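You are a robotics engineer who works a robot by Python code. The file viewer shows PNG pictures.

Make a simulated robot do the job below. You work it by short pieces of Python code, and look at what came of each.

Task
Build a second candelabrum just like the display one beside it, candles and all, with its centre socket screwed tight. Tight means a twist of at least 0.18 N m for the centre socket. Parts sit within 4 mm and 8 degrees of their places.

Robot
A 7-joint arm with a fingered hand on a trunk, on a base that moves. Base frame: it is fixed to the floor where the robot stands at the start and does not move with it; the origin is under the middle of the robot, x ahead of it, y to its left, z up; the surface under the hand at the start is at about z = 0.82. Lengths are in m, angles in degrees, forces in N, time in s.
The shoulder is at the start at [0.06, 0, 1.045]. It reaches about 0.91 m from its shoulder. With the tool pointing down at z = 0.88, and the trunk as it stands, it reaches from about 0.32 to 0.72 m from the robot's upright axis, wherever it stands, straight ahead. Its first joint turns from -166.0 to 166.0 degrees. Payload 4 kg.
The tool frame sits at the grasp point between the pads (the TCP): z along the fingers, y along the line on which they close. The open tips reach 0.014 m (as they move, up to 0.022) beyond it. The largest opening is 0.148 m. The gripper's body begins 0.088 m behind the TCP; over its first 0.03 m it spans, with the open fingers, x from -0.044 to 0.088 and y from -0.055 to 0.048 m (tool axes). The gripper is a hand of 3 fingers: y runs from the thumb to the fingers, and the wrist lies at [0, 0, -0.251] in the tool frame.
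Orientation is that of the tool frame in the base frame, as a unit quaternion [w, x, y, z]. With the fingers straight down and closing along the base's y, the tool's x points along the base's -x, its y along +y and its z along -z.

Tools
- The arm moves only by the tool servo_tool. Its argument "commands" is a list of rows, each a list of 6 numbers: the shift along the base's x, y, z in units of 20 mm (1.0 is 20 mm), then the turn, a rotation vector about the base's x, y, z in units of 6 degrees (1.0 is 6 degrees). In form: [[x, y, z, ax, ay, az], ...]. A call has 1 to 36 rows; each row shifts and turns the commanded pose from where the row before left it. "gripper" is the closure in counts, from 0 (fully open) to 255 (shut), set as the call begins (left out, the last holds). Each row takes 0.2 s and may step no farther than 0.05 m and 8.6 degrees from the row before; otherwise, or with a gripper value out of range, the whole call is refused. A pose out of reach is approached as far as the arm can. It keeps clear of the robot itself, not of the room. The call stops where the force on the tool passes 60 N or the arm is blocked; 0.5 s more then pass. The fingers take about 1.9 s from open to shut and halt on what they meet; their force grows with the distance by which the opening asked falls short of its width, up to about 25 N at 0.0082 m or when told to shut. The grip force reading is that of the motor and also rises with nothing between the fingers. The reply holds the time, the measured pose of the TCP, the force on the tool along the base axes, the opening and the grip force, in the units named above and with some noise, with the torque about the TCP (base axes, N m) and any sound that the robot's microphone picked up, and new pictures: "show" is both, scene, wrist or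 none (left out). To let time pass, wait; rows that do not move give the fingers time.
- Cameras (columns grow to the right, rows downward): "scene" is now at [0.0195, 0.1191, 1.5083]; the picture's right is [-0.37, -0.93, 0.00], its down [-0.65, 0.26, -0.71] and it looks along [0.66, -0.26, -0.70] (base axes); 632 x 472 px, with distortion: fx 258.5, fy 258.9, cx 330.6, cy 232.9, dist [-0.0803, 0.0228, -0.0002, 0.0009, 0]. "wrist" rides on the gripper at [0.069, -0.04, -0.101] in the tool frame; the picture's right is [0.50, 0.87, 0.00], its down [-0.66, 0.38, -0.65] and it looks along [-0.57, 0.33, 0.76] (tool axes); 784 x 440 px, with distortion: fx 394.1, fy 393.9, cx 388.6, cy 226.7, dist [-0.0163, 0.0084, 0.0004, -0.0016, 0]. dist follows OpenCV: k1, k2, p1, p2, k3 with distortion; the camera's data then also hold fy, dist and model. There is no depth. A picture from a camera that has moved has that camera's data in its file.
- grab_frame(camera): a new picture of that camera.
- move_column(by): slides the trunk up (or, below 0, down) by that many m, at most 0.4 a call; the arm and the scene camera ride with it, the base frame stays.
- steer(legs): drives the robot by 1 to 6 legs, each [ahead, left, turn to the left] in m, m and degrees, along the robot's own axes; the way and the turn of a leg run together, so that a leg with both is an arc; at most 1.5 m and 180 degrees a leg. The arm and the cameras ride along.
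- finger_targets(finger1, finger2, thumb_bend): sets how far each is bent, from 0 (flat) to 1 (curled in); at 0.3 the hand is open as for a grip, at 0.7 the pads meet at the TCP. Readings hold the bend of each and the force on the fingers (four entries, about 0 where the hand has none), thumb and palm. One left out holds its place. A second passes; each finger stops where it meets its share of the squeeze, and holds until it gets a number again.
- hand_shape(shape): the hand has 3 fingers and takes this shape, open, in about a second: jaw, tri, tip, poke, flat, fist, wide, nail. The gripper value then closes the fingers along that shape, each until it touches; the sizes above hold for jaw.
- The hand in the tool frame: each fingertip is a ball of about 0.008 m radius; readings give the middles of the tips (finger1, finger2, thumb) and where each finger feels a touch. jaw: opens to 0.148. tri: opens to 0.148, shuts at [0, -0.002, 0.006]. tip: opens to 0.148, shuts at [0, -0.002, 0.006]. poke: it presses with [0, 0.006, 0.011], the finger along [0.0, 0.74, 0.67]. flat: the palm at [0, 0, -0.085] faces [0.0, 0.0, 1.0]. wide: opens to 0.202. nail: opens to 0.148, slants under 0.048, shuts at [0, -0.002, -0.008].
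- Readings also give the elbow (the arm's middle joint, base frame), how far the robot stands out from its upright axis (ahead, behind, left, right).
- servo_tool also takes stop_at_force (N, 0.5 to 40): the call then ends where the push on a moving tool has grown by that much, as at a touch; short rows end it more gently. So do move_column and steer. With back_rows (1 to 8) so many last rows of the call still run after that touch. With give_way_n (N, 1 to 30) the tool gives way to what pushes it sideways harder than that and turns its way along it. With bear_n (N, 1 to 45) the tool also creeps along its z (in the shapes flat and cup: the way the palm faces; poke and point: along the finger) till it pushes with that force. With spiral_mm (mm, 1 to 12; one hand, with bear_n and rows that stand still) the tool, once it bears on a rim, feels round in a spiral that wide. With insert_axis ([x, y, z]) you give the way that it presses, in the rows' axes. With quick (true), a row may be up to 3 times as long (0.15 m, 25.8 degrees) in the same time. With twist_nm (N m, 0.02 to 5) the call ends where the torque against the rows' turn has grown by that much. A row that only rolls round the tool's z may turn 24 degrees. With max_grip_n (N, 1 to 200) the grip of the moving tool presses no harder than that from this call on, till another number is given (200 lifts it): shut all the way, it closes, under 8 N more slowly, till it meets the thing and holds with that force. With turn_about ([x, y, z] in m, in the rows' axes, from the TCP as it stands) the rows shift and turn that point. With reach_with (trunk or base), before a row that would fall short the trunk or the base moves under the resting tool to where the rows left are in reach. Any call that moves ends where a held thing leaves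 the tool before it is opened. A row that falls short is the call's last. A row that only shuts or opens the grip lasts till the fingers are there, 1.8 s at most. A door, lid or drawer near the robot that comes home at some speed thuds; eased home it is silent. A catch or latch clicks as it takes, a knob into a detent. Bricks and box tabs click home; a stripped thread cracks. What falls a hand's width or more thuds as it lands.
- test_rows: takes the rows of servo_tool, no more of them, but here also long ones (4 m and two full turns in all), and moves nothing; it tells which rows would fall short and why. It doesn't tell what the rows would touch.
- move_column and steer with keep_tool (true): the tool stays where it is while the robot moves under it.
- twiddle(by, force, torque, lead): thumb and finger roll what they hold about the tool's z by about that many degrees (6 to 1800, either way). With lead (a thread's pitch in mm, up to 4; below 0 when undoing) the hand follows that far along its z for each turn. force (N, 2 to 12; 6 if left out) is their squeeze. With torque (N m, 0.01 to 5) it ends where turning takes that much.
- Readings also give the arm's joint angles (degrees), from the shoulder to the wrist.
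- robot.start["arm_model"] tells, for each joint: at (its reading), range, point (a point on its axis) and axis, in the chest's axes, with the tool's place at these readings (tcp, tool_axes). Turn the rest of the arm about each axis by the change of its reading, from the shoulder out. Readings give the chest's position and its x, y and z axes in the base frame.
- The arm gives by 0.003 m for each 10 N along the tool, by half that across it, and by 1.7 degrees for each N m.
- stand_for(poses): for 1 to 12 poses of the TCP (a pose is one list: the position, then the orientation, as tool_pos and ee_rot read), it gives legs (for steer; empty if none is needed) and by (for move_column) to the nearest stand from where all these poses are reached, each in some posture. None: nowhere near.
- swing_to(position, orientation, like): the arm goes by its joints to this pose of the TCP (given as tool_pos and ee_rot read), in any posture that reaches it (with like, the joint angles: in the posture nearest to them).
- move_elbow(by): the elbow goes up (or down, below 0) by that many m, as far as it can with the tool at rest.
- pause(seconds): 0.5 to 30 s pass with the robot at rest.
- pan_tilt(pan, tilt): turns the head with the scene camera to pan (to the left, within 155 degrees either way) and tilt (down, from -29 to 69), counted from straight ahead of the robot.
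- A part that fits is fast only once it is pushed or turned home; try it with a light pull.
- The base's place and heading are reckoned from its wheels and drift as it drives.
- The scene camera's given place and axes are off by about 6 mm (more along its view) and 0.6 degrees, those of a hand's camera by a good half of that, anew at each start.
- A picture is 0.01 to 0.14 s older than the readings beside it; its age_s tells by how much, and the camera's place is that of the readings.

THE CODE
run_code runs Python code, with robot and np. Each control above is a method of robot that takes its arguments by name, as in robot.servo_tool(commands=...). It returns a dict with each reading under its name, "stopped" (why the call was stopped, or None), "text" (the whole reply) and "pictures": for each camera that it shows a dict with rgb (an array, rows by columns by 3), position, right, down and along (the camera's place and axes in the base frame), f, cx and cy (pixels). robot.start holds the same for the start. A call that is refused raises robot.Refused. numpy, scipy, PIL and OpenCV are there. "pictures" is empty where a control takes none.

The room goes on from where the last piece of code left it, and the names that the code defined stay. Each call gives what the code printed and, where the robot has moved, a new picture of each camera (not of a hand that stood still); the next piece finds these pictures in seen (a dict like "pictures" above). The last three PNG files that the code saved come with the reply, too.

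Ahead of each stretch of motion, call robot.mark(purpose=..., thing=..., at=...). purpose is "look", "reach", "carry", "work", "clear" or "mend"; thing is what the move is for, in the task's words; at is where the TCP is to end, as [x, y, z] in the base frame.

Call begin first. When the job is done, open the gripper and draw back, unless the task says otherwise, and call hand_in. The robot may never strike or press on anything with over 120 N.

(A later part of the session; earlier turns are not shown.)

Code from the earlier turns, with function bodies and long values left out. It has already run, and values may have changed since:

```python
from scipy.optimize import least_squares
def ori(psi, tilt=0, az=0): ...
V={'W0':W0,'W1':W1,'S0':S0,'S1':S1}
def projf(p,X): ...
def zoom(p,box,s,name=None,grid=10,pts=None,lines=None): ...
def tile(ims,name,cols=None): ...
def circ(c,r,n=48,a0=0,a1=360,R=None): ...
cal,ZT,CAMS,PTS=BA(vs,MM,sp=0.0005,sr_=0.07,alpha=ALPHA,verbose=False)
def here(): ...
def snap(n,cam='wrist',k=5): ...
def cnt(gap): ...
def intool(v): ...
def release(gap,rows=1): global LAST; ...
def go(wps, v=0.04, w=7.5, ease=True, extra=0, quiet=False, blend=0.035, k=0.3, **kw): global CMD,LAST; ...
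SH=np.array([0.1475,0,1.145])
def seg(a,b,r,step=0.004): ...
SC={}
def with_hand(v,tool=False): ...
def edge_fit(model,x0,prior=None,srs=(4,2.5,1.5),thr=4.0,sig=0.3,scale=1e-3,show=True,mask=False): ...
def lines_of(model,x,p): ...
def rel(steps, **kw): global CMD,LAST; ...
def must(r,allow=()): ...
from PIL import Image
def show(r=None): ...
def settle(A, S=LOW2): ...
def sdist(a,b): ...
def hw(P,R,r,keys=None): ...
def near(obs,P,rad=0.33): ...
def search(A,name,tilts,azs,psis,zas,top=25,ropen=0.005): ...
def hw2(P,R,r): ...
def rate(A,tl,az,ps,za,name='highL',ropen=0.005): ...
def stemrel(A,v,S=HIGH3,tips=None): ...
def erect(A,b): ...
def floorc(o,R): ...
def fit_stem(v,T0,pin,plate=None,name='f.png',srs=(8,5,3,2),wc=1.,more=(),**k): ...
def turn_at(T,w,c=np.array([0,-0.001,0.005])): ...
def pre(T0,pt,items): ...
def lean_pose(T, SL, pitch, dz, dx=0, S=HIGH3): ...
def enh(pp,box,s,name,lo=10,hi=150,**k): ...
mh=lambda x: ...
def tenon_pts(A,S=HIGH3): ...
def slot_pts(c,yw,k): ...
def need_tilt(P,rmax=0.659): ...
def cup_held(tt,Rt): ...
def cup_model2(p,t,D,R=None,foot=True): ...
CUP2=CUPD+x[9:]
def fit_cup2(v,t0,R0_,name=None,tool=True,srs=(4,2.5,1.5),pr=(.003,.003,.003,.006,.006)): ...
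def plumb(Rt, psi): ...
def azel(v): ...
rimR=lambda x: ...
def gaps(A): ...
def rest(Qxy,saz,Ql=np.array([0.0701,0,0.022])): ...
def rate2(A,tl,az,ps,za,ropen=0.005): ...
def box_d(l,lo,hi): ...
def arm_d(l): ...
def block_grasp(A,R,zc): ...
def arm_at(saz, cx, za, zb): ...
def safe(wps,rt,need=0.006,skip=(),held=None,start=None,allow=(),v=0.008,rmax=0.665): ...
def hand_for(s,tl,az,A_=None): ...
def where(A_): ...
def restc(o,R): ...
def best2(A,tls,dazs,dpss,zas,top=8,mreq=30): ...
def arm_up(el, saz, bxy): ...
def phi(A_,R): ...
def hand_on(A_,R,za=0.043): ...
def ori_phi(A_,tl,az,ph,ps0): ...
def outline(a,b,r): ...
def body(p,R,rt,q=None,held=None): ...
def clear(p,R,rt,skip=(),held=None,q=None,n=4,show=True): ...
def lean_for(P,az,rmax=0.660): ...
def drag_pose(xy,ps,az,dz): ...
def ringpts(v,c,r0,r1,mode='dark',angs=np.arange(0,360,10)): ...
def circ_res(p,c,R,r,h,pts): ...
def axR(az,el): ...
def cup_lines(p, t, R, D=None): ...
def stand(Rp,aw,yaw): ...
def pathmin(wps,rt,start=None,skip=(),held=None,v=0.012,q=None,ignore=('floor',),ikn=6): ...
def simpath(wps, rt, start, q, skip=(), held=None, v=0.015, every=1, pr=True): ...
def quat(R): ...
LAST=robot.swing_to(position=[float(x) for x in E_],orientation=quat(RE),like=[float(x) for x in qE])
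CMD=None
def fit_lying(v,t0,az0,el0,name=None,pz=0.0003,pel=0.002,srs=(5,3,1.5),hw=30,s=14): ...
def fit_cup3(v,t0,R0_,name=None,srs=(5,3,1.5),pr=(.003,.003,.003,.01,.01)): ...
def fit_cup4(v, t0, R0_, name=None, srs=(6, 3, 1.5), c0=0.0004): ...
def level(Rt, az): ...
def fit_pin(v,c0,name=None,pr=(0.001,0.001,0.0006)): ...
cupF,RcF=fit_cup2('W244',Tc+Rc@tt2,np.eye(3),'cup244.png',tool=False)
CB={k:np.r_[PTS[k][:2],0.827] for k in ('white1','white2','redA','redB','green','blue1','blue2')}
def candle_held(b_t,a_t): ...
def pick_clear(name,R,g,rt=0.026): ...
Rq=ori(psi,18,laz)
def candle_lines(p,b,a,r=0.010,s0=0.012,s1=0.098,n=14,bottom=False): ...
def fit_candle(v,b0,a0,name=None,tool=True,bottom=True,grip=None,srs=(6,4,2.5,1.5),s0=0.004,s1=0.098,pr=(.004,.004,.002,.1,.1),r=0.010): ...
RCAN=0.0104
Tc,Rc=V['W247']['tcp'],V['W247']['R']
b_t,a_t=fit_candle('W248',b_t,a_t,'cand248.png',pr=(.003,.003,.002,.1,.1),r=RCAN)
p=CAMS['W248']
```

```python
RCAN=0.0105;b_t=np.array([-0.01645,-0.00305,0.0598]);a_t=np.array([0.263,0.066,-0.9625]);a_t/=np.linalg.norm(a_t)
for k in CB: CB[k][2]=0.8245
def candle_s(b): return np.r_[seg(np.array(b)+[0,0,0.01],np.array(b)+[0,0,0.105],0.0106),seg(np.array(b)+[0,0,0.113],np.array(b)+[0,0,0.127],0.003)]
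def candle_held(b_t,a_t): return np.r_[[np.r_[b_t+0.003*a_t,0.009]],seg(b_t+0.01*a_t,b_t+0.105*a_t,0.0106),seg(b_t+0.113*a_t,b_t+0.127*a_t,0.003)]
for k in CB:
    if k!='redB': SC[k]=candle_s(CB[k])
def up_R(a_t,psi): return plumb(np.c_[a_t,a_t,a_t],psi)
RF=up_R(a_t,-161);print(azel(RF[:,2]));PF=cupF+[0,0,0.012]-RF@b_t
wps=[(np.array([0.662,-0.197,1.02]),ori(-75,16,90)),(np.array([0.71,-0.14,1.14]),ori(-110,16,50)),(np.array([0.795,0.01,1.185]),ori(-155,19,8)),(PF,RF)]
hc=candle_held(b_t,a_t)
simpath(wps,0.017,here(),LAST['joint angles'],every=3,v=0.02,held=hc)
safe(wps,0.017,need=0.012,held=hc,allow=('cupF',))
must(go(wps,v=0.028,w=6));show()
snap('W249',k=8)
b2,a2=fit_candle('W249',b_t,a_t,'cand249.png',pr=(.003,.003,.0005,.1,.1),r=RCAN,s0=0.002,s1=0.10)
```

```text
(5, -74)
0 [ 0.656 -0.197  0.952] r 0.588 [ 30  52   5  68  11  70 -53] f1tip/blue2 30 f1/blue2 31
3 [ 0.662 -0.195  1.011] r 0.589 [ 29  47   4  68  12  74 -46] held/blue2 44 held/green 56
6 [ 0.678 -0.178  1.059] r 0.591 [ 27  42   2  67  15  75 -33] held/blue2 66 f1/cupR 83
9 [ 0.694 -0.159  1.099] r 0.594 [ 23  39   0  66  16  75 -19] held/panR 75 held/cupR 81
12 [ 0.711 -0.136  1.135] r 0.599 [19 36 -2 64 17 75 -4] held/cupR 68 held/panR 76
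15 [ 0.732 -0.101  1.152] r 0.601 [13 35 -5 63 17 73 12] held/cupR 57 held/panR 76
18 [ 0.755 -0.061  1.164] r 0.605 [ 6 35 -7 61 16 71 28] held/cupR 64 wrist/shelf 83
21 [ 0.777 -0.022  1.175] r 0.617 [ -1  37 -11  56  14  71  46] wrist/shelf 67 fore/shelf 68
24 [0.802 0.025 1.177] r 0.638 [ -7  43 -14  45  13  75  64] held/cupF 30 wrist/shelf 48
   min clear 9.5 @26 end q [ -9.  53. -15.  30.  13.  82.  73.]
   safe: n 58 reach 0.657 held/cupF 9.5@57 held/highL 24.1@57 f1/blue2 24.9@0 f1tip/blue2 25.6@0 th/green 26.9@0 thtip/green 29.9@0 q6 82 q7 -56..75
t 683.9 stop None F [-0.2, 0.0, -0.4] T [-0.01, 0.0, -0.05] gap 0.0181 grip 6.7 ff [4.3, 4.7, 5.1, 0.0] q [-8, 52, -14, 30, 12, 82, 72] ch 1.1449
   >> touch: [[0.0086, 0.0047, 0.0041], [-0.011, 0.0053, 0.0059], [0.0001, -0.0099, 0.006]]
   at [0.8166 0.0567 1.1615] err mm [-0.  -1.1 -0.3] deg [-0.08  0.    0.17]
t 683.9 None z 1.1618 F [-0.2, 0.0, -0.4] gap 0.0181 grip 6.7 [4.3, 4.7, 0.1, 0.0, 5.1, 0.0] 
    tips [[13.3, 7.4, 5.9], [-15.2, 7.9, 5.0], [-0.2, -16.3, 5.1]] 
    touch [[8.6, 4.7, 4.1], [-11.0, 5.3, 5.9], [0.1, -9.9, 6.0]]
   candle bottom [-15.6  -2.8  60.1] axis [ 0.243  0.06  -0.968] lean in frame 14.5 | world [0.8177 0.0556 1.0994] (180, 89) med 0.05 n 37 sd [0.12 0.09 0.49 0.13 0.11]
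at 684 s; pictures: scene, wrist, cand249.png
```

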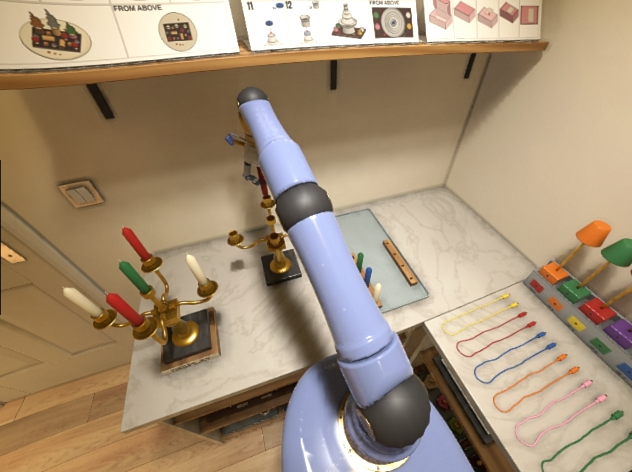

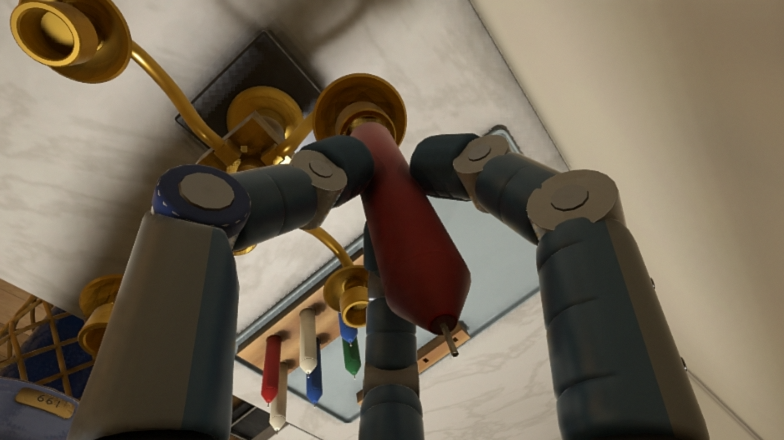

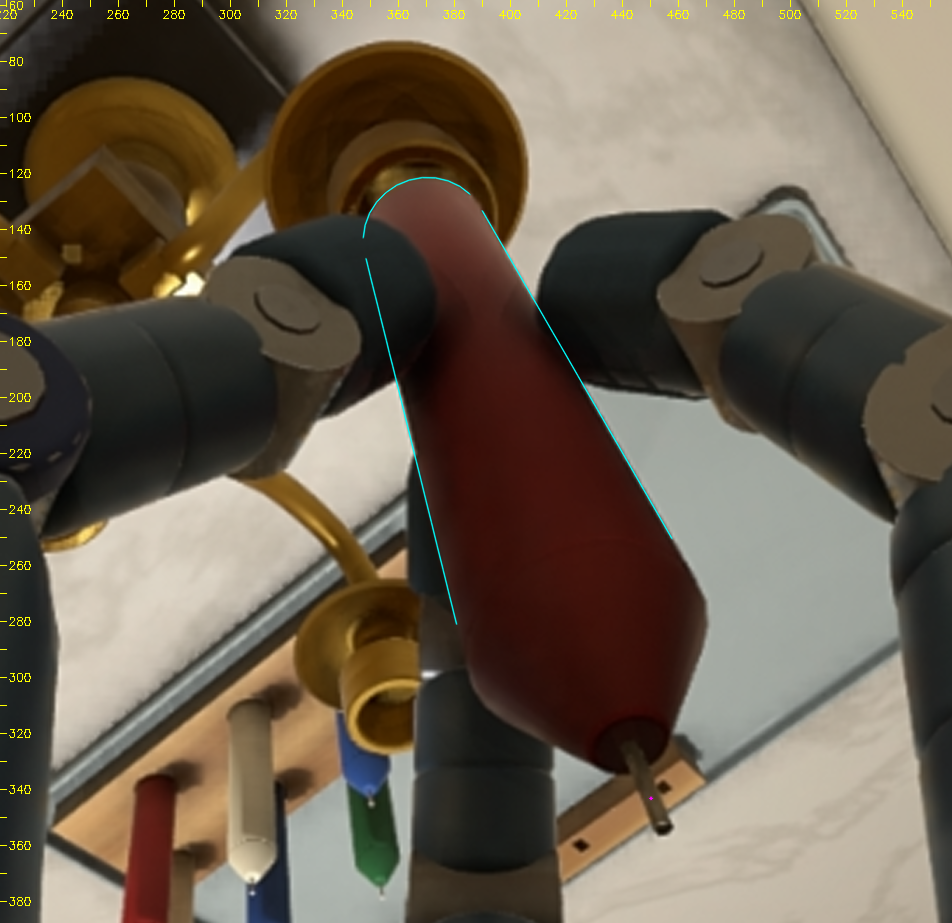

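```python
def fit_seat(v,t0,b,a,name=None,pan=True,pz=0.0003,srs=(4,2.5,1.5)):
    p=with_hand(v);Tc,Rc=V[v]['tcp'],V[v]['R'];bw,aw=Tc+Rc@b,Rc@a
    p['hand']=np.r_[p['hand'],seg(bw+0.003*aw,bw+0.105*aw,0.0108,0.003)]
    e=p['position']-t0;az=np.degrees(np.arctan2(e[1],e[0]))
    def m(x):
        t=t0+x[:3];out=[(p,circ(t-[0,0,CUP2[2]],CUP2[0],14,az-60,az+60)),(p,circ(t-[0,0,0.0004],CUP2[0]-0.0002,24,az-110,az+110))]
        if pan: out.append((p,circ(t+[x[3],x[4],-0.0354+0.0047],0.0267,30,az-100,az+100)))
        return out
    x=edge_fit(m,np.zeros(5),prior=lambda x:x/np.array([.003,.003,pz,.0004,.0004]),srs=srs,thr=3,sig=0.5,show=False);t=t0+x[:3]
    print('   seat',t.round(4),'shift',(x*1e3).round(1),'med %.2f'%edge_fit.med,'| candle bottom - seat',((bw-t)*1e3).round(1))
    if name:
        u,v_=projf(p,t[None]-[0,0,0.01])[0];enh(p,(u-55,v_-55,u+55,v_+45),8,name,lo=0,hi=170,lines=lines_of(m,x,p)+[projf(p,circ(t,0.011))])
    return t
cF2=fit_seat('W249',cupF,b2,a2,'seat249.png')
```

```text
seat [0.8168 0.0547 1.0877] shift [-0.1 -2.1  0.   0.5 -0.4] med 0.16 | candle bottom - seat [ 0.9  1.  11.7]
at 684 s; pictures: seat249.png
```

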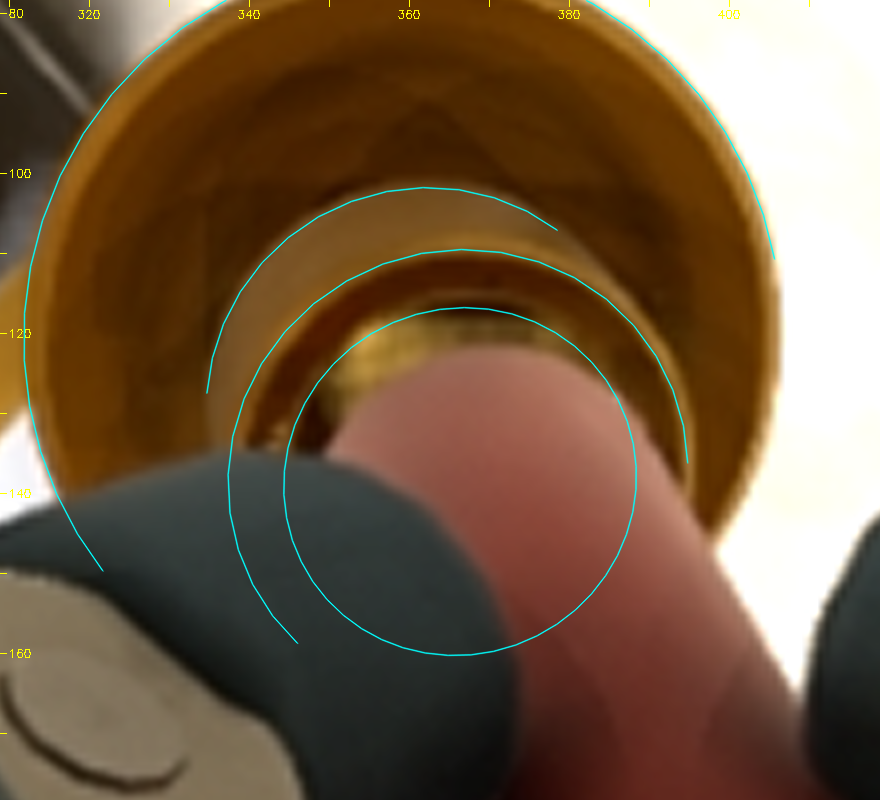

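```python
b_t,a_t=b2,a2;seatF=np.array([0.8172,0.0556,1.0877])
RF=up_R(a_t,-161);P1=seatF+[0,0,0.0015]-RF@b_t;print(np.linalg.norm(P1-0.251*RF[:,2]-SH))
must(go([(P1,RF)],v=0.003,w=0.6,stop_at_force=2.5));
snap('W250',k=8)
b2,a2=fit_candle('W250',b_t,a_t,pr=(.003,.003,.0005,.1,.1),r=RCAN,s0=0.002,s1=0.10,srs=(3,2,1.5))
cF2=fit_seat('W250',seatF,b2,a2,'seat250.png',srs=(2.5,1.5))
```

```text
0.6585443454232802
t 685.5 stop None F [-0.4, 0.2, -0.7] T [-0.01, 0.05, -0.01] gap 0.0187 grip 6.2 ff [4.4, 5.1, 5.8, 0.1] q [-8, 55, -13, 26, 12, 84, 72] ch 1.1449
   >> touch: [[0.0087, 0.0039, 0.0041], [-0.0093, 0.0056, 0.0065], [-0.0001, -0.0107, 0.0058]]
   at [0.8176 0.0561 1.1496] err mm [ 0.1 -0.5 -1.7] deg [0.01 0.29 0.11]
   candle bottom [-15.6  -4.1  60.2] axis [ 0.257  0.062 -0.964] lean in frame 15.3 | world [0.8166 0.0562 1.0873] (8, 89) med 0.20 n 35 sd [0.12 0.1  0.49 0.14 0.11]
   seat [0.8166 0.0553 1.0877] shift [-0.6 -0.3  0.   0.  -0.1] med 0.18 | candle bottom - seat [ 0.1  0.9 -0.5]
at 686 s; pictures: scene, wrist, seat250.png
```

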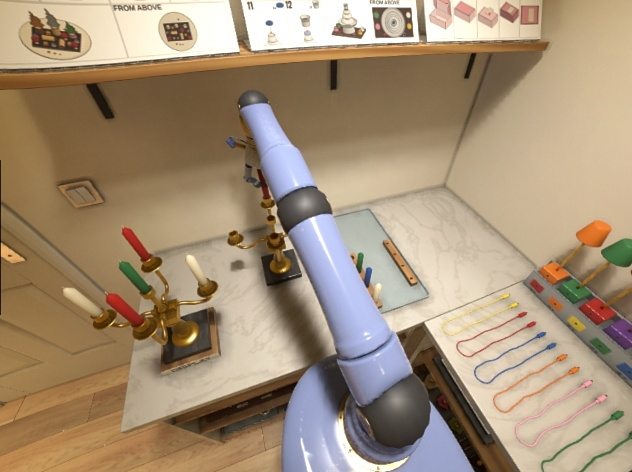

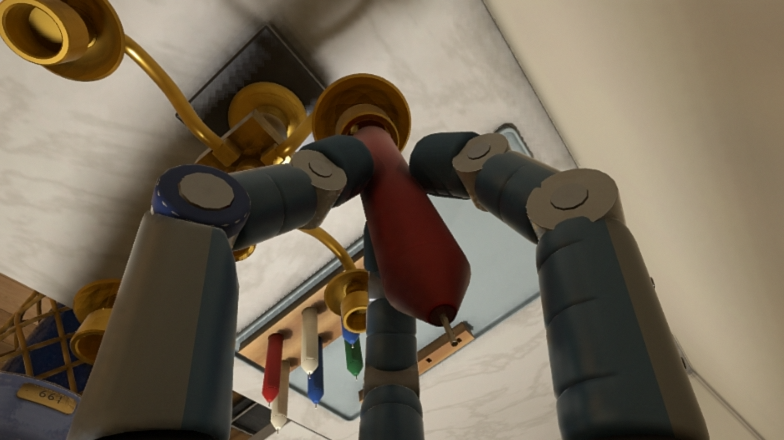

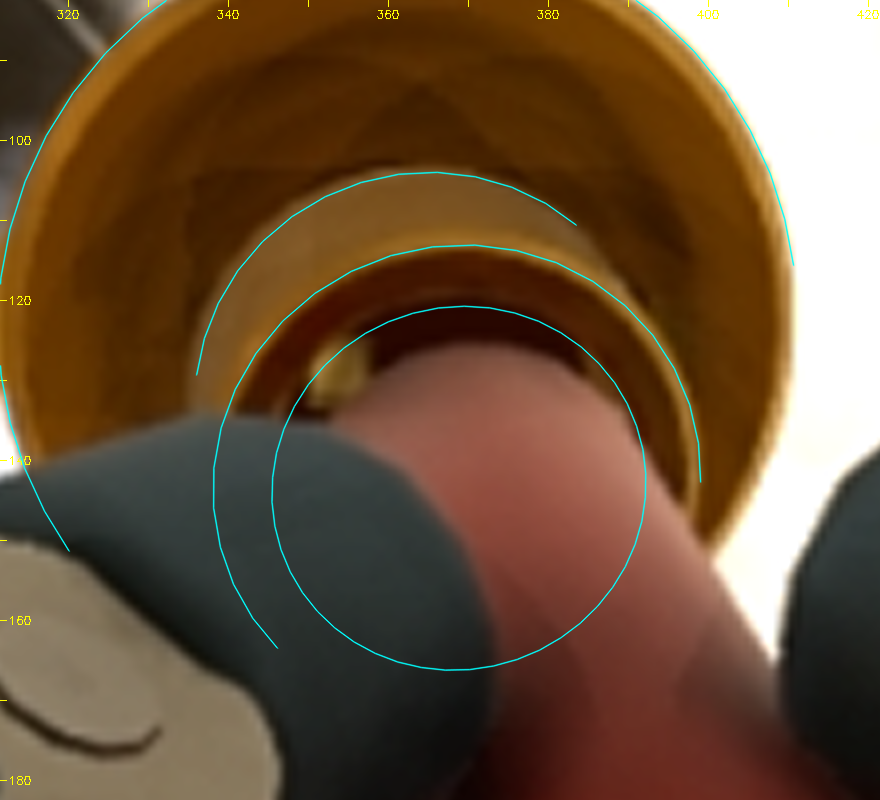

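```python
show()
for k in ('W248','W249','W250'):
    b_,a_=fit_candle(k,b_t,a_t,'cand250.png' if k=='W250' else None,pr=(.003,.003,.02,.1,.1),r=RCAN,s0=0.002,s1=0.10,srs=(8,5,3,2,1.5))
    d=(0.0057-b_[2])/a_[2];print('      axis at tips',((b_+d*a_)*1e3).round(1),'len below %.1f'%(d*1e3),'wick pred',projf(intool(k),(b_+0.1269*a_)[None]).round(1))
ims=[zoom(intool(k),(420,300,490,370),6) for k in ('W248','W249','W250')];tile(ims,'wicks.png')
```

```text
t 685.5 None z 1.1497 F [-0.4, 0.2, -0.7] gap 0.0187 grip 6.2 [4.4, 5.1, 0.0, 0.0, 5.8, 0.1] 
    tips [[14.0, 6.9, 6.5], [-15.2, 7.9, 5.0], [-0.2, -16.3, 5.1]] 
    touch [[8.7, 3.9, 4.1], [-9.3, 5.6, 6.5], [-0.1, -10.7, 5.8]]
   candle bottom [-17.   -2.8  61. ] axis [ 0.265  0.062 -0.962] lean in frame 15.8 | world [ 0.6548 -0.1938  0.869 ] (-79, 88) med 0.08 n 37 sd [0.28 0.25 3.09 0.48 0.3 ]
      axis at tips [-1.7  0.8  5.7] len below 57.4 wick pred [[458.8 341.8]]
   candle bottom [-16.2  -2.6  61.3] axis [ 0.245  0.057 -0.968] lean in frame 14.6 | world [0.8176 0.0552 1.098 ] (168, 89) med 0.07 n 37 sd [0.25 0.18 2.64 0.41 0.29]
      axis at tips [-2.1  0.7  5.7] len below 57.5 wick pred [[451.8 347. ]]
   candle bottom [-18.   -5.   69.1] axis [ 0.256  0.067 -0.964] lean in frame 15.3 | world [0.8164 0.0566 1.078 ] (-5, 89) med 0.14 n 34 sd [0.36 0.3  4.3  0.6  0.38]
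      axis at tips [-1.1 -0.7  5.7] len below 65.8 wick pred [[441.6 312.2]]
at 686 s; pictures: cand250.png, wicks.png
```

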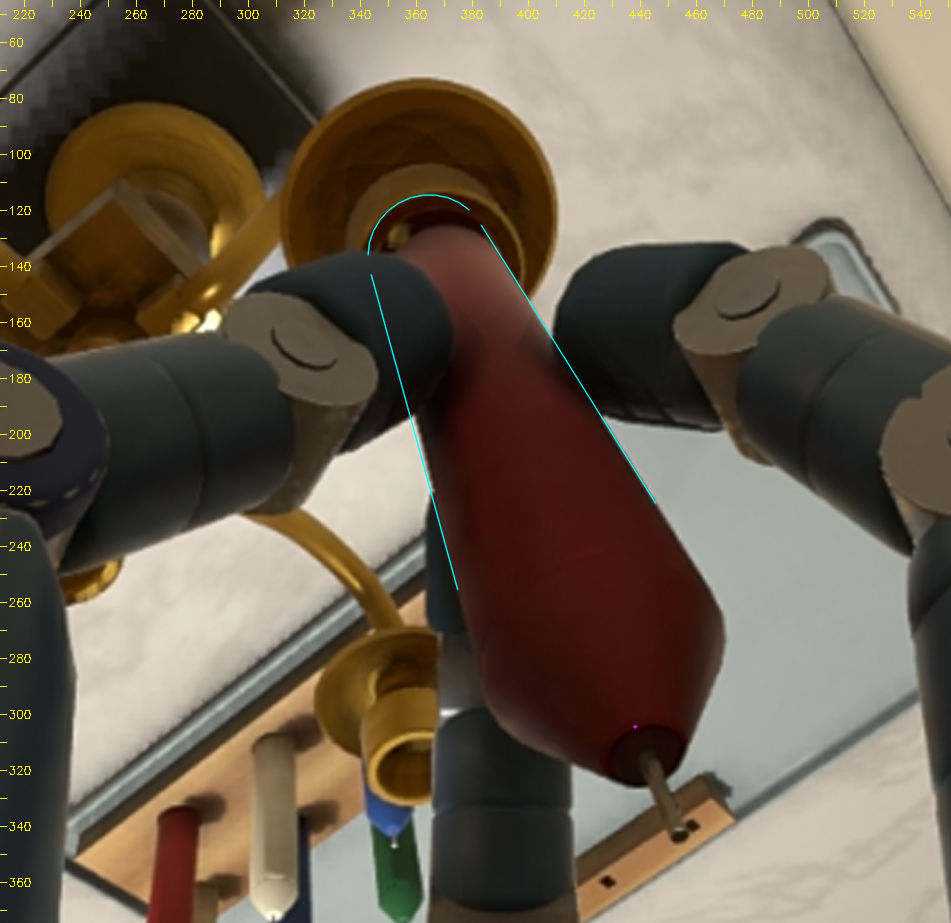

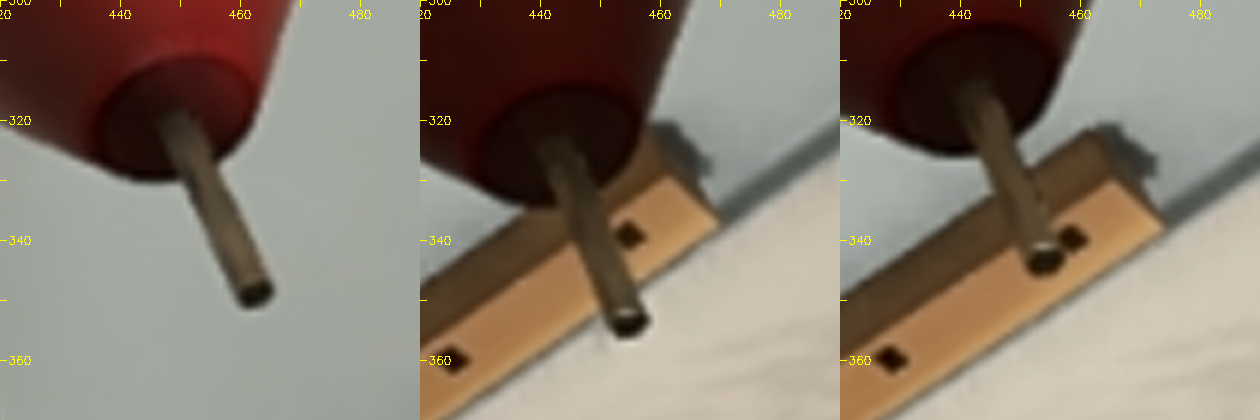

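```python
def fit_candle2(v,b0,a0,wick,name=None,srs=(3,2,1.5),pz=0.001,bottom=True,L=0.1269):
    p=with_hand(v,True);a0=np.array(a0,float);u=np.cross(a0,[1,0,0]);u/=np.linalg.norm(u);w_=np.cross(a0,u);B=np.c_[u,w_,a0]
    def ba(x):
        a=a0+20*(x[3]*u+x[4]*w_);a/=np.linalg.norm(a);return b0+0.055*a0+B@x[:3]-0.055*a,a
    def wres(x): b,a=ba(x);return (projf(p,(b+L*a)[None])[0]-wick)/0.4
    x0=least_squares(lambda x:np.r_[wres(x),x[:3]/0.0001],np.zeros(5),x_scale=1e-3).x
    m=lambda x:candle_lines(p,*ba(x),r=RCAN,s0=0.002,s1=0.10,n=24,bottom=bottom)
    x=edge_fit(m,x0,prior=lambda x:np.r_[x[:3]/np.array([.001,.001,pz]),x[3:]*200,wres(x)],srs=srs,thr=3,sig=0.5,show=False);b,a=ba(x)
    bw,aw=V[v]['tcp']+V[v]['R']@b,V[v]['R']@a;d=(0.0057-b[2])/a[2]
    print('   candle bottom',(b*1e3).round(1),'axis',a.round(3),'at tips',((b+d*a)[:2]*1e3).round(1),'| world',bw.round(4),azel(aw),'med %.2f'%edge_fit.med,'wick res',(wres(x)*0.4).round(1))
    if name:
        c=projf(p,b[None])[0];enh(p,(c[0]-50,c[1]-55,c[0]+60,c[1]+45),8,name,lo=0,hi=170,lines=lines_of(m,x,p))
    return b,a
b1,a1=fit_candle2('W249',b_t,a_t,(454.7,353.5))
b2,a2=fit_candle2('W250',b1,a1,(454.0,343.0),'c250.png')
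cF2=fit_seat('W250',seatF,b2,a2,None,srs=(2.5,1.5))
d=np.abs(V['W250']['rgb'].astype(int)-V['W249']['rgb'].astype(int)).clip(0,60)*4
Image.fromarray(d.astype(np.uint8)).save('diff.png')
```

```text
candle bottom [-15.6  -2.9  60. ] axis [ 0.242  0.062 -0.968] at tips [-2.   0.6] | world [0.8177 0.0557 1.0994] (-175, 89) med 0.07 wick res [ 0. -0.]
   candle bottom [-17.   -1.7  59.2] axis [ 0.274  0.035 -0.961] at tips [-1.7  0.3] | world [0.816  0.0535 1.0881] (51, 88) med 0.09 wick res [-0.1  0. ]
   seat [0.8166 0.0553 1.0877] shift [-0.6 -0.3  0.   0.  -0.1] med 0.18 | candle bottom - seat [-0.6 -1.8  0.3]
at 686 s; pictures: c250.png, diff.png
```

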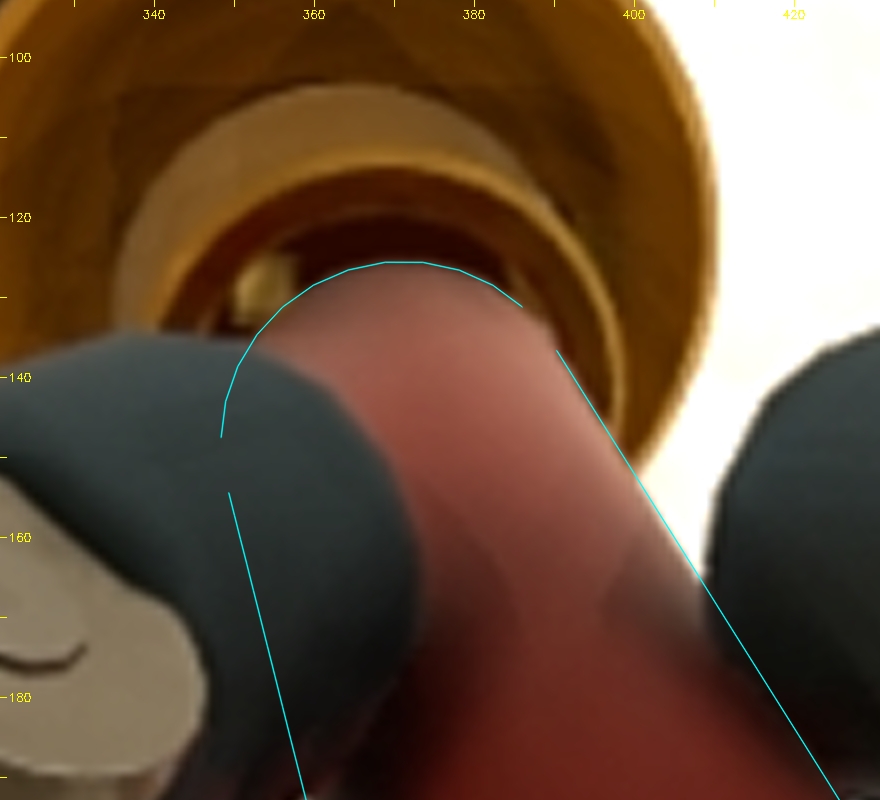

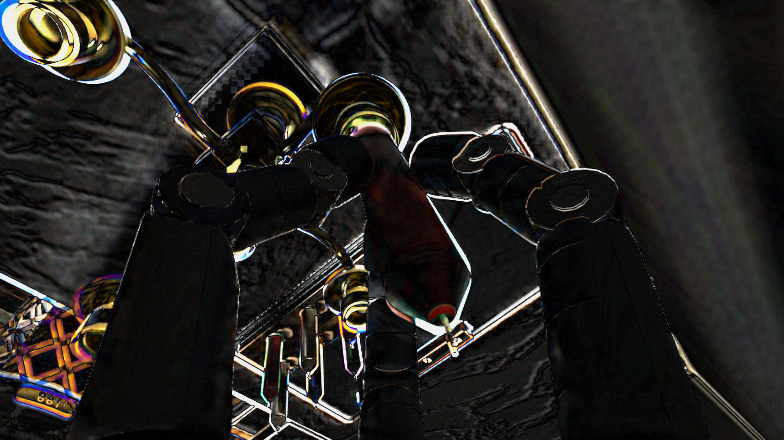

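```python
b_t,a_t=b2,a2;seatF=np.array([0.8169,0.0556,1.0877])
RF=up_R(a_t,-161);P1=seatF+[0,0,0.0008]-RF@b_t;print(P1,CMD[0],azel(RF[:,2]),np.linalg.norm(P1-0.251*RF[:,2]-SH))
must(go([(P1,RF)],v=0.001,w=0.7,ease=False,extra=1));show()
snap('W251',k=8)
def find_wick(v,guess,hw=14):
    # dark end face of the wick near the guess
    im=V[v]['rgb'].astype(float);ims=zoom(intool(v),(guess[0]-30,guess[1]-30,guess[0]+30,guess[1]+30),8,'wick.png')
find_wick('W251',(454,343))
b2,a2=fit_candle('W251',b_t,a_t,pr=(.001,.001,.0005,.1,.1),r=RCAN,s0=0.002,s1=0.10,srs=(3,2,1.5))
print('wick pred',projf(intool('W251'),(b2+0.1269*a2)[None]))
cF2=fit_seat('W251',seatF,b2,a2,'seat251.png',srs=(2.5,1.5))
```

```text
[0.8168 0.0561 1.1501] [0.8175 0.0565 1.1508] (12, -74) 0.651243647529033
t 687.1 stop None F [0.4, -0.2, -1.4] T [0.03, 0.05, 0.0] gap 0.0185 grip 5.1 ff [4.1, 4.6, 5.5, 0.0] q [-8, 51, -13, 34, 13, 79, 71] ch 1.1449
   >> touch: [[0.0095, 0.0043, 0.0032], [-0.01, 0.0055, 0.0061], [-0.0003, -0.0106, 0.0065]]
   at [0.816  0.056  1.1505] err mm [-0.8 -0.1  0.4] deg [0.21 0.14 0.06]
t 687.1 None z 1.1503 F [0.4, -0.2, -1.4] gap 0.0185 grip 5.1 [4.1, 4.6, 0.0, 0.0, 5.5, 0.0] 
    tips [[14.0, 6.9, 6.5], [-15.2, 7.9, 5.0], [-0.2, -16.3, 5.1]] 
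    touch [[9.5, 4.3, 3.2], [-10.0, 5.5, 6.1], [-0.3, -10.6, 6.5]]
   candle bottom [-15.7  -2.4  59.5] axis [ 0.25   0.05  -0.967] lean in frame 14.8 | world [0.817  0.0569 1.0889] (-122, 88) med 0.06 n 37 sd [0.11 0.09 0.49 0.13 0.11]
wick pred [[453.5296 351.3967]]
   seat [0.8161 0.0548 1.0878] shift [-0.8 -0.8  0.1 -0.   0. ] med 0.20 | candle bottom - seat [0.9 2.1 1.1]
at 687 s; pictures: scene, wrist, wick.png, seat251.png
```

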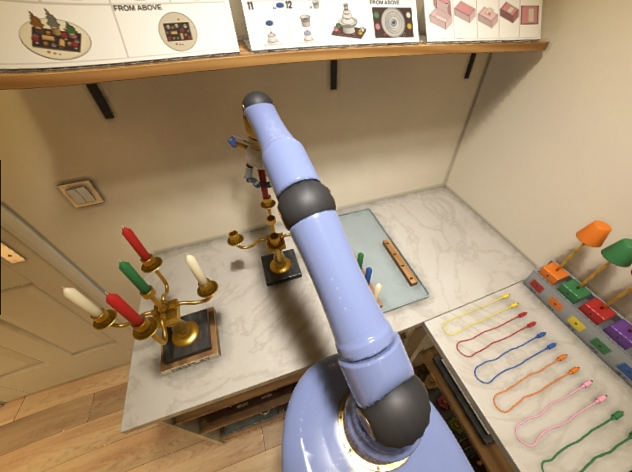

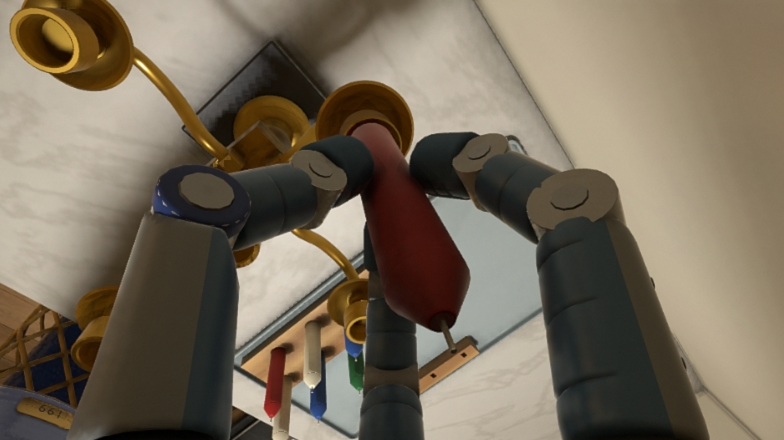

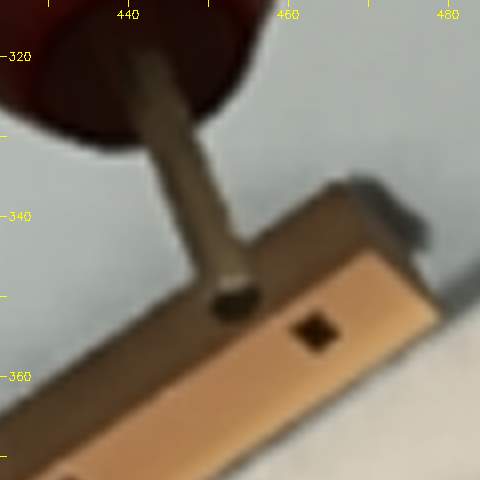

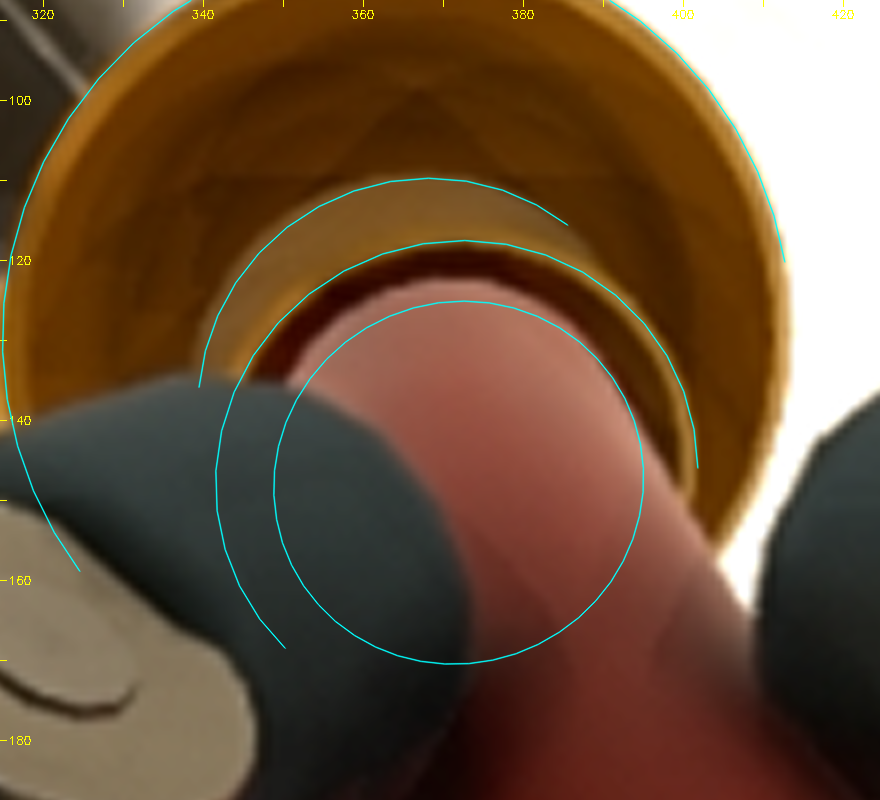

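```python
b_t,a_t=b2,a2
Tc=V['W251']['tcp'];P1=Tc+[-0.0007,-0.0016,0.0]
must(go([(P1,RF)],v=0.001,w=0.7,ease=False,extra=1));show()
snap('W252',k=8)
b2,a2=fit_candle('W252',b_t,a_t,pr=(.001,.001,.0005,.1,.1),r=RCAN,s0=0.002,s1=0.10,srs=(2,1.5))
cF2=fit_seat('W252',cF2,b2,a2,'seat252.png',srs=(2.5,1.5))
```

```text
t 688.0 stop None F [-1.2, 0.0, -0.2] T [0.0, 0.01, 0.02] gap 0.0185 grip 5.5 ff [4.0, 4.8, 5.4, 0.0] q [-8, 50, -13, 35, 13, 79, 71] ch 1.1449
   >> touch: [[0.009, 0.0041, 0.0044], [-0.0099, 0.0046, 0.0067], [0.001, -0.011, 0.0066]]
   at [0.8154 0.0555 1.1509] err mm [0.  1.  0.4] deg [0.26 0.06 0.07]
t 688.0 None z 1.1517 F [-1.2, 0.0, -0.2] gap 0.0185 grip 5.5 [4.0, 4.8, 0.1, 0.0, 5.4, 0.0] 
    tips [[14.0, 6.9, 6.5], [-15.2, 7.9, 5.0], [-0.2, -16.3, 5.1]] 
    touch [[9.0, 4.1, 4.4], [-9.9, 4.6, 6.7], [1.0, -11.0, 6.6]]
   candle bottom [-15.7  -2.3  59.5] axis [ 0.25   0.049 -0.967] lean in frame 14.8 | world [0.8164 0.0563 1.0893] (-126, 88) med 0.06 n 37 sd [0.11 0.09 0.49 0.13 0.1 ]
   seat [0.8165 0.0557 1.0879] shift [ 0.3  1.   0.1  0.5 -0.4] med 0.27 | candle bottom - seat [-0.   0.5  1.4]
at 688 s; pictures: scene, wrist, seat252.png
```

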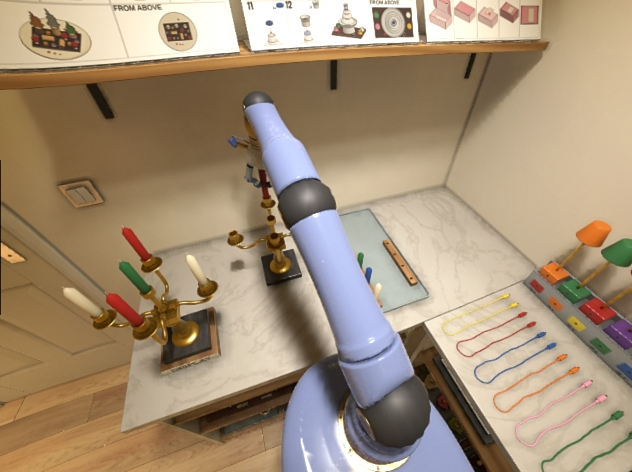

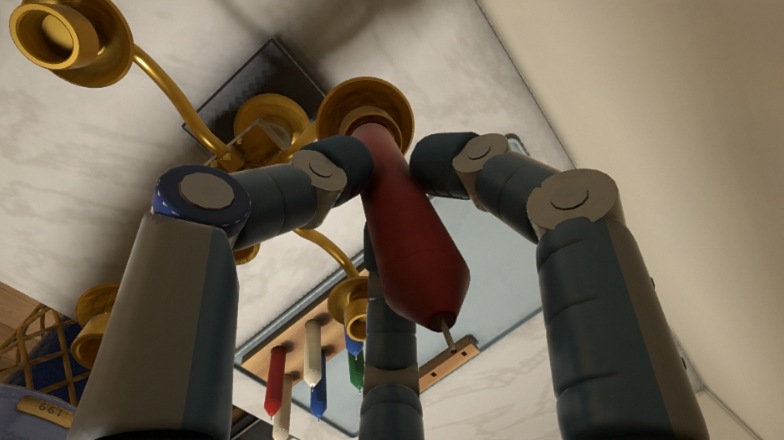

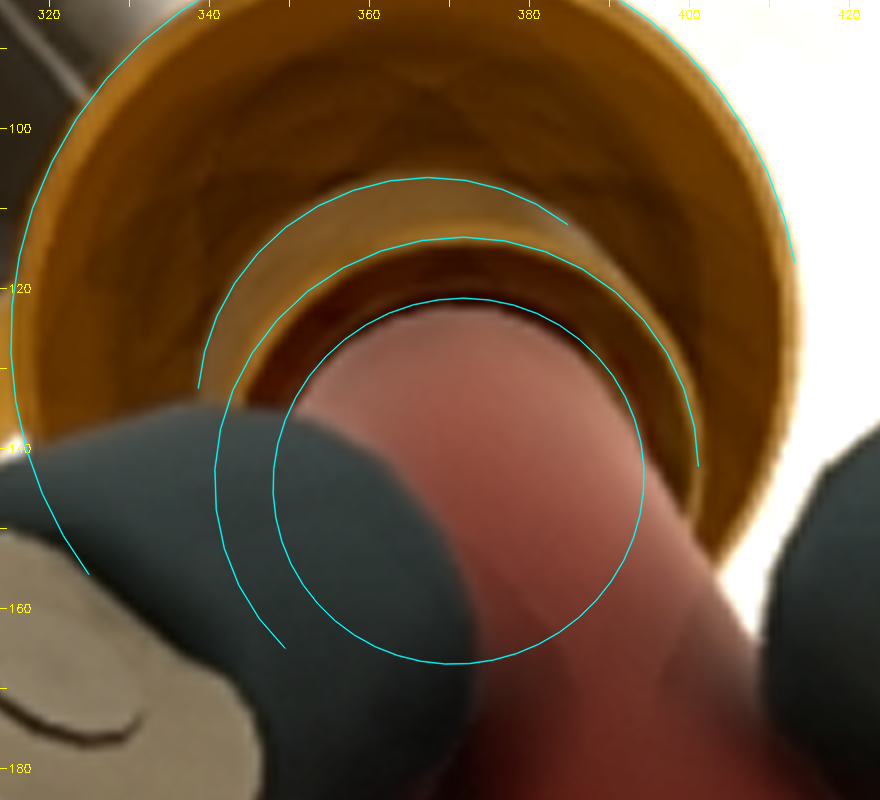

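```python
rel([([0,0,-0.004],3),([0.0003,0.0003,-0.016],6)],stop_at_force=2.6);show()
snap('W253',k=8)
b2,a2=fit_candle('W253',b_t,a_t,'cand253.png',pr=(.001,.001,.0005,.1,.1),r=RCAN,s0=0.02,s1=0.10,srs=(6,4,2,1.5),bottom=False)
```

```text
t 690.8 stop stopped in row 9: the force on the tool changed by as much as was asked; the commanded pose now lies on the row's line, as far along as the tool got F [1.5, -0.3, 2.8] T [0.05, -0.01, -0.03] gap 0.0185 grip 6.1 ff [4.7, 5.4, 5.4, 0.0] q [-8, 49, -13, 41, 13, 74, 70] ch 1.1449
   >> touch: [[0.009, 0.0043, 0.0035], [-0.0107, 0.0049, 0.0059], [0.0003, -0.0105, 0.0063]]
   >> stopped in row 9: the force on the tool changed by as much as was asked; the commanded pose now lies on the row's line, as far along as the tool got
   at [0.8146 0.0547 1.1322] moved mm [ -0.8  -0.7 -18.7] asked [  0.3   0.3 -20. ]
t 690.8 stopped in row 9: the force on the tool changed by as much as was asked; the commanded pose now lies on the row's line, as far along as the tool got z 1.1326 F [1.5, -0.3, 2.8] gap 0.0185 grip 6.1 [4.7, 5.4, 0.0, 0.0, 5.4, 0.0] 
    tips [[14.0, 6.9, 6.5], [-15.2, 7.9, 5.0], [0.3, -16.4, 4.9]] 
    touch [[9.0, 4.3, 3.5], [-10.7, 4.9, 5.9], [0.3, -10.5, 6.3]]
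   candle bottom [-15.4  -1.6  59.6] axis [ 0.245  0.045 -0.969] lean in frame 14.4 | world [0.8162 0.055  1.0706] (-137, 88) med 0.09 n 26 sd [0.26 0.2  0.5  0.47 0.34]
at 691 s; pictures: scene, wrist, cand253.png
```

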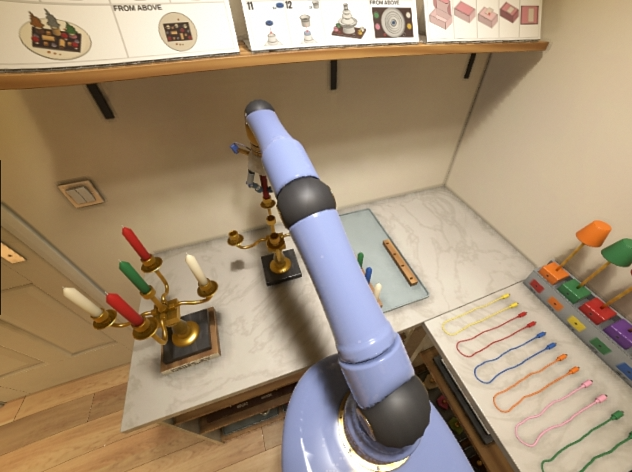

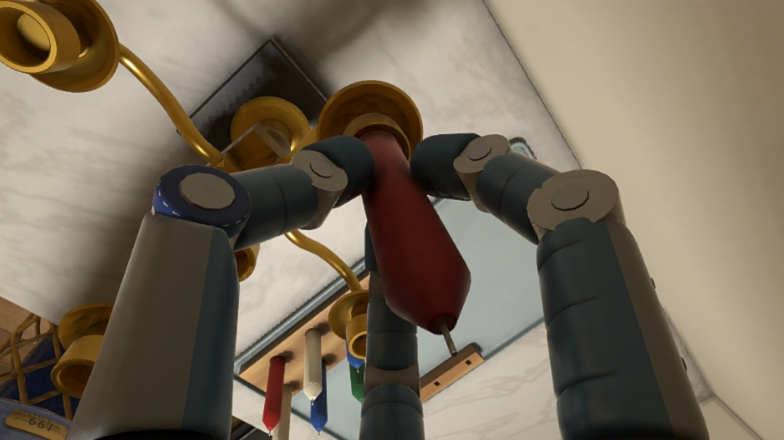

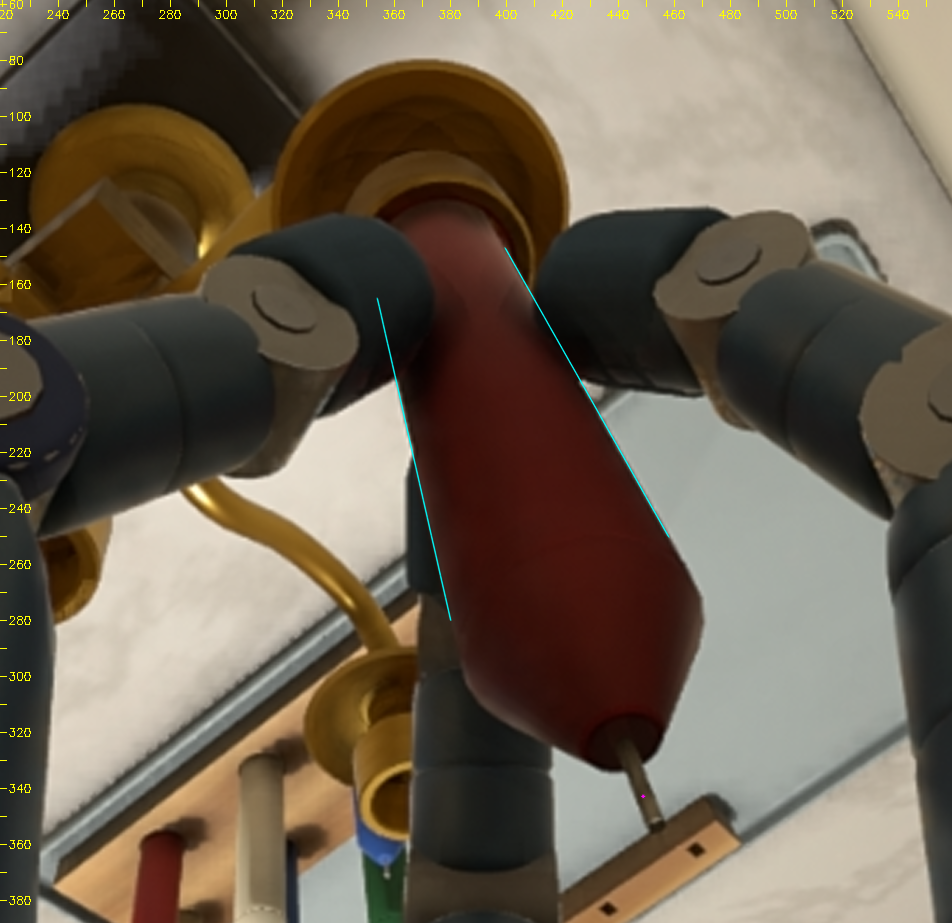

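```python
robot.mark(purpose='clear',thing='red candle',at=[0.78,0.01,1.17])
release(0.058,2);show()
snap('W254',k=8)
b2,a2=fit_candle('W254',b2,a2,'cand254.png',pr=(.003,.003,.0005,.1,.1),r=RCAN,s0=0.02,s1=0.10,srs=(14,8,4,2,1.5),bottom=False)
Tc,Rc=V['W254']['tcp'],V['W254']['R'];bw,aw=Tc+Rc@b2,Rc@a2
SC['candF']=candle_held(bw,aw)
for g in (0.062,0.072):
    out=[]
    for psi in range(-180,90,6):
        m,P=pick_clear('green',ori(psi),g);out.append((round(m[0]*1e3),psi,m[1],m[2]))
    out.sort(reverse=True);print(g,out[:10])
```

```text
released: gap 0.0582 F [-0.1, -0.6, -0.1]
t 692.4 None z 1.1323 F [-0.1, -0.6, -0.1] gap 0.0582 grip 0.1 [0.0, 0.0, 0.1, 0.0, 0.0, 0.1] 
    tips [[32.4, 17.4, 6.2], [-31.8, 18.3, 5.4], [-0.2, -37.3, 6.5]] 
    touch []
   candle bottom [-15.   -2.2  59.6] axis [ 0.289  0.045 -0.956] lean in frame 17.0 | world [0.8166 0.0556 1.0703] (-25, 89) med 0.13 n 47 sd [0.12 0.09 0.5  0.23 0.16]
0.062 [(10, 60, 'f2', 'white2'), (10, -60, 'f1', 'white2'), (10, -180, 'th', 'white2'), (7, 54, 'f2', 'blue2'), (7, -66, 'f1', 'blue2'), (5, 66, 'f2', 'white2'), (5, -54, 'f1', 'white2'), (5, -174, 'th', 'white2'), (2, 48, 'f2', 'blue2'), (2, -72, 'f1', 'blue2')]
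0.072 [(10, 60, 'f2', 'white2'), (10, -60, 'f1', 'white2'), (10, -180, 'th', 'white2'), (7, 54, 'f2', 'blue2'), (7, -66, 'f1', 'blue2'), (5, 66, 'f2', 'white2'), (5, -54, 'f1', 'white2'), (5, -174, 'th', 'white2'), (2, 48, 'f2', 'blue2'), (2, -72, 'f1', 'blue2')]
at 692 s; pictures: scene, wrist, cand254.png
```

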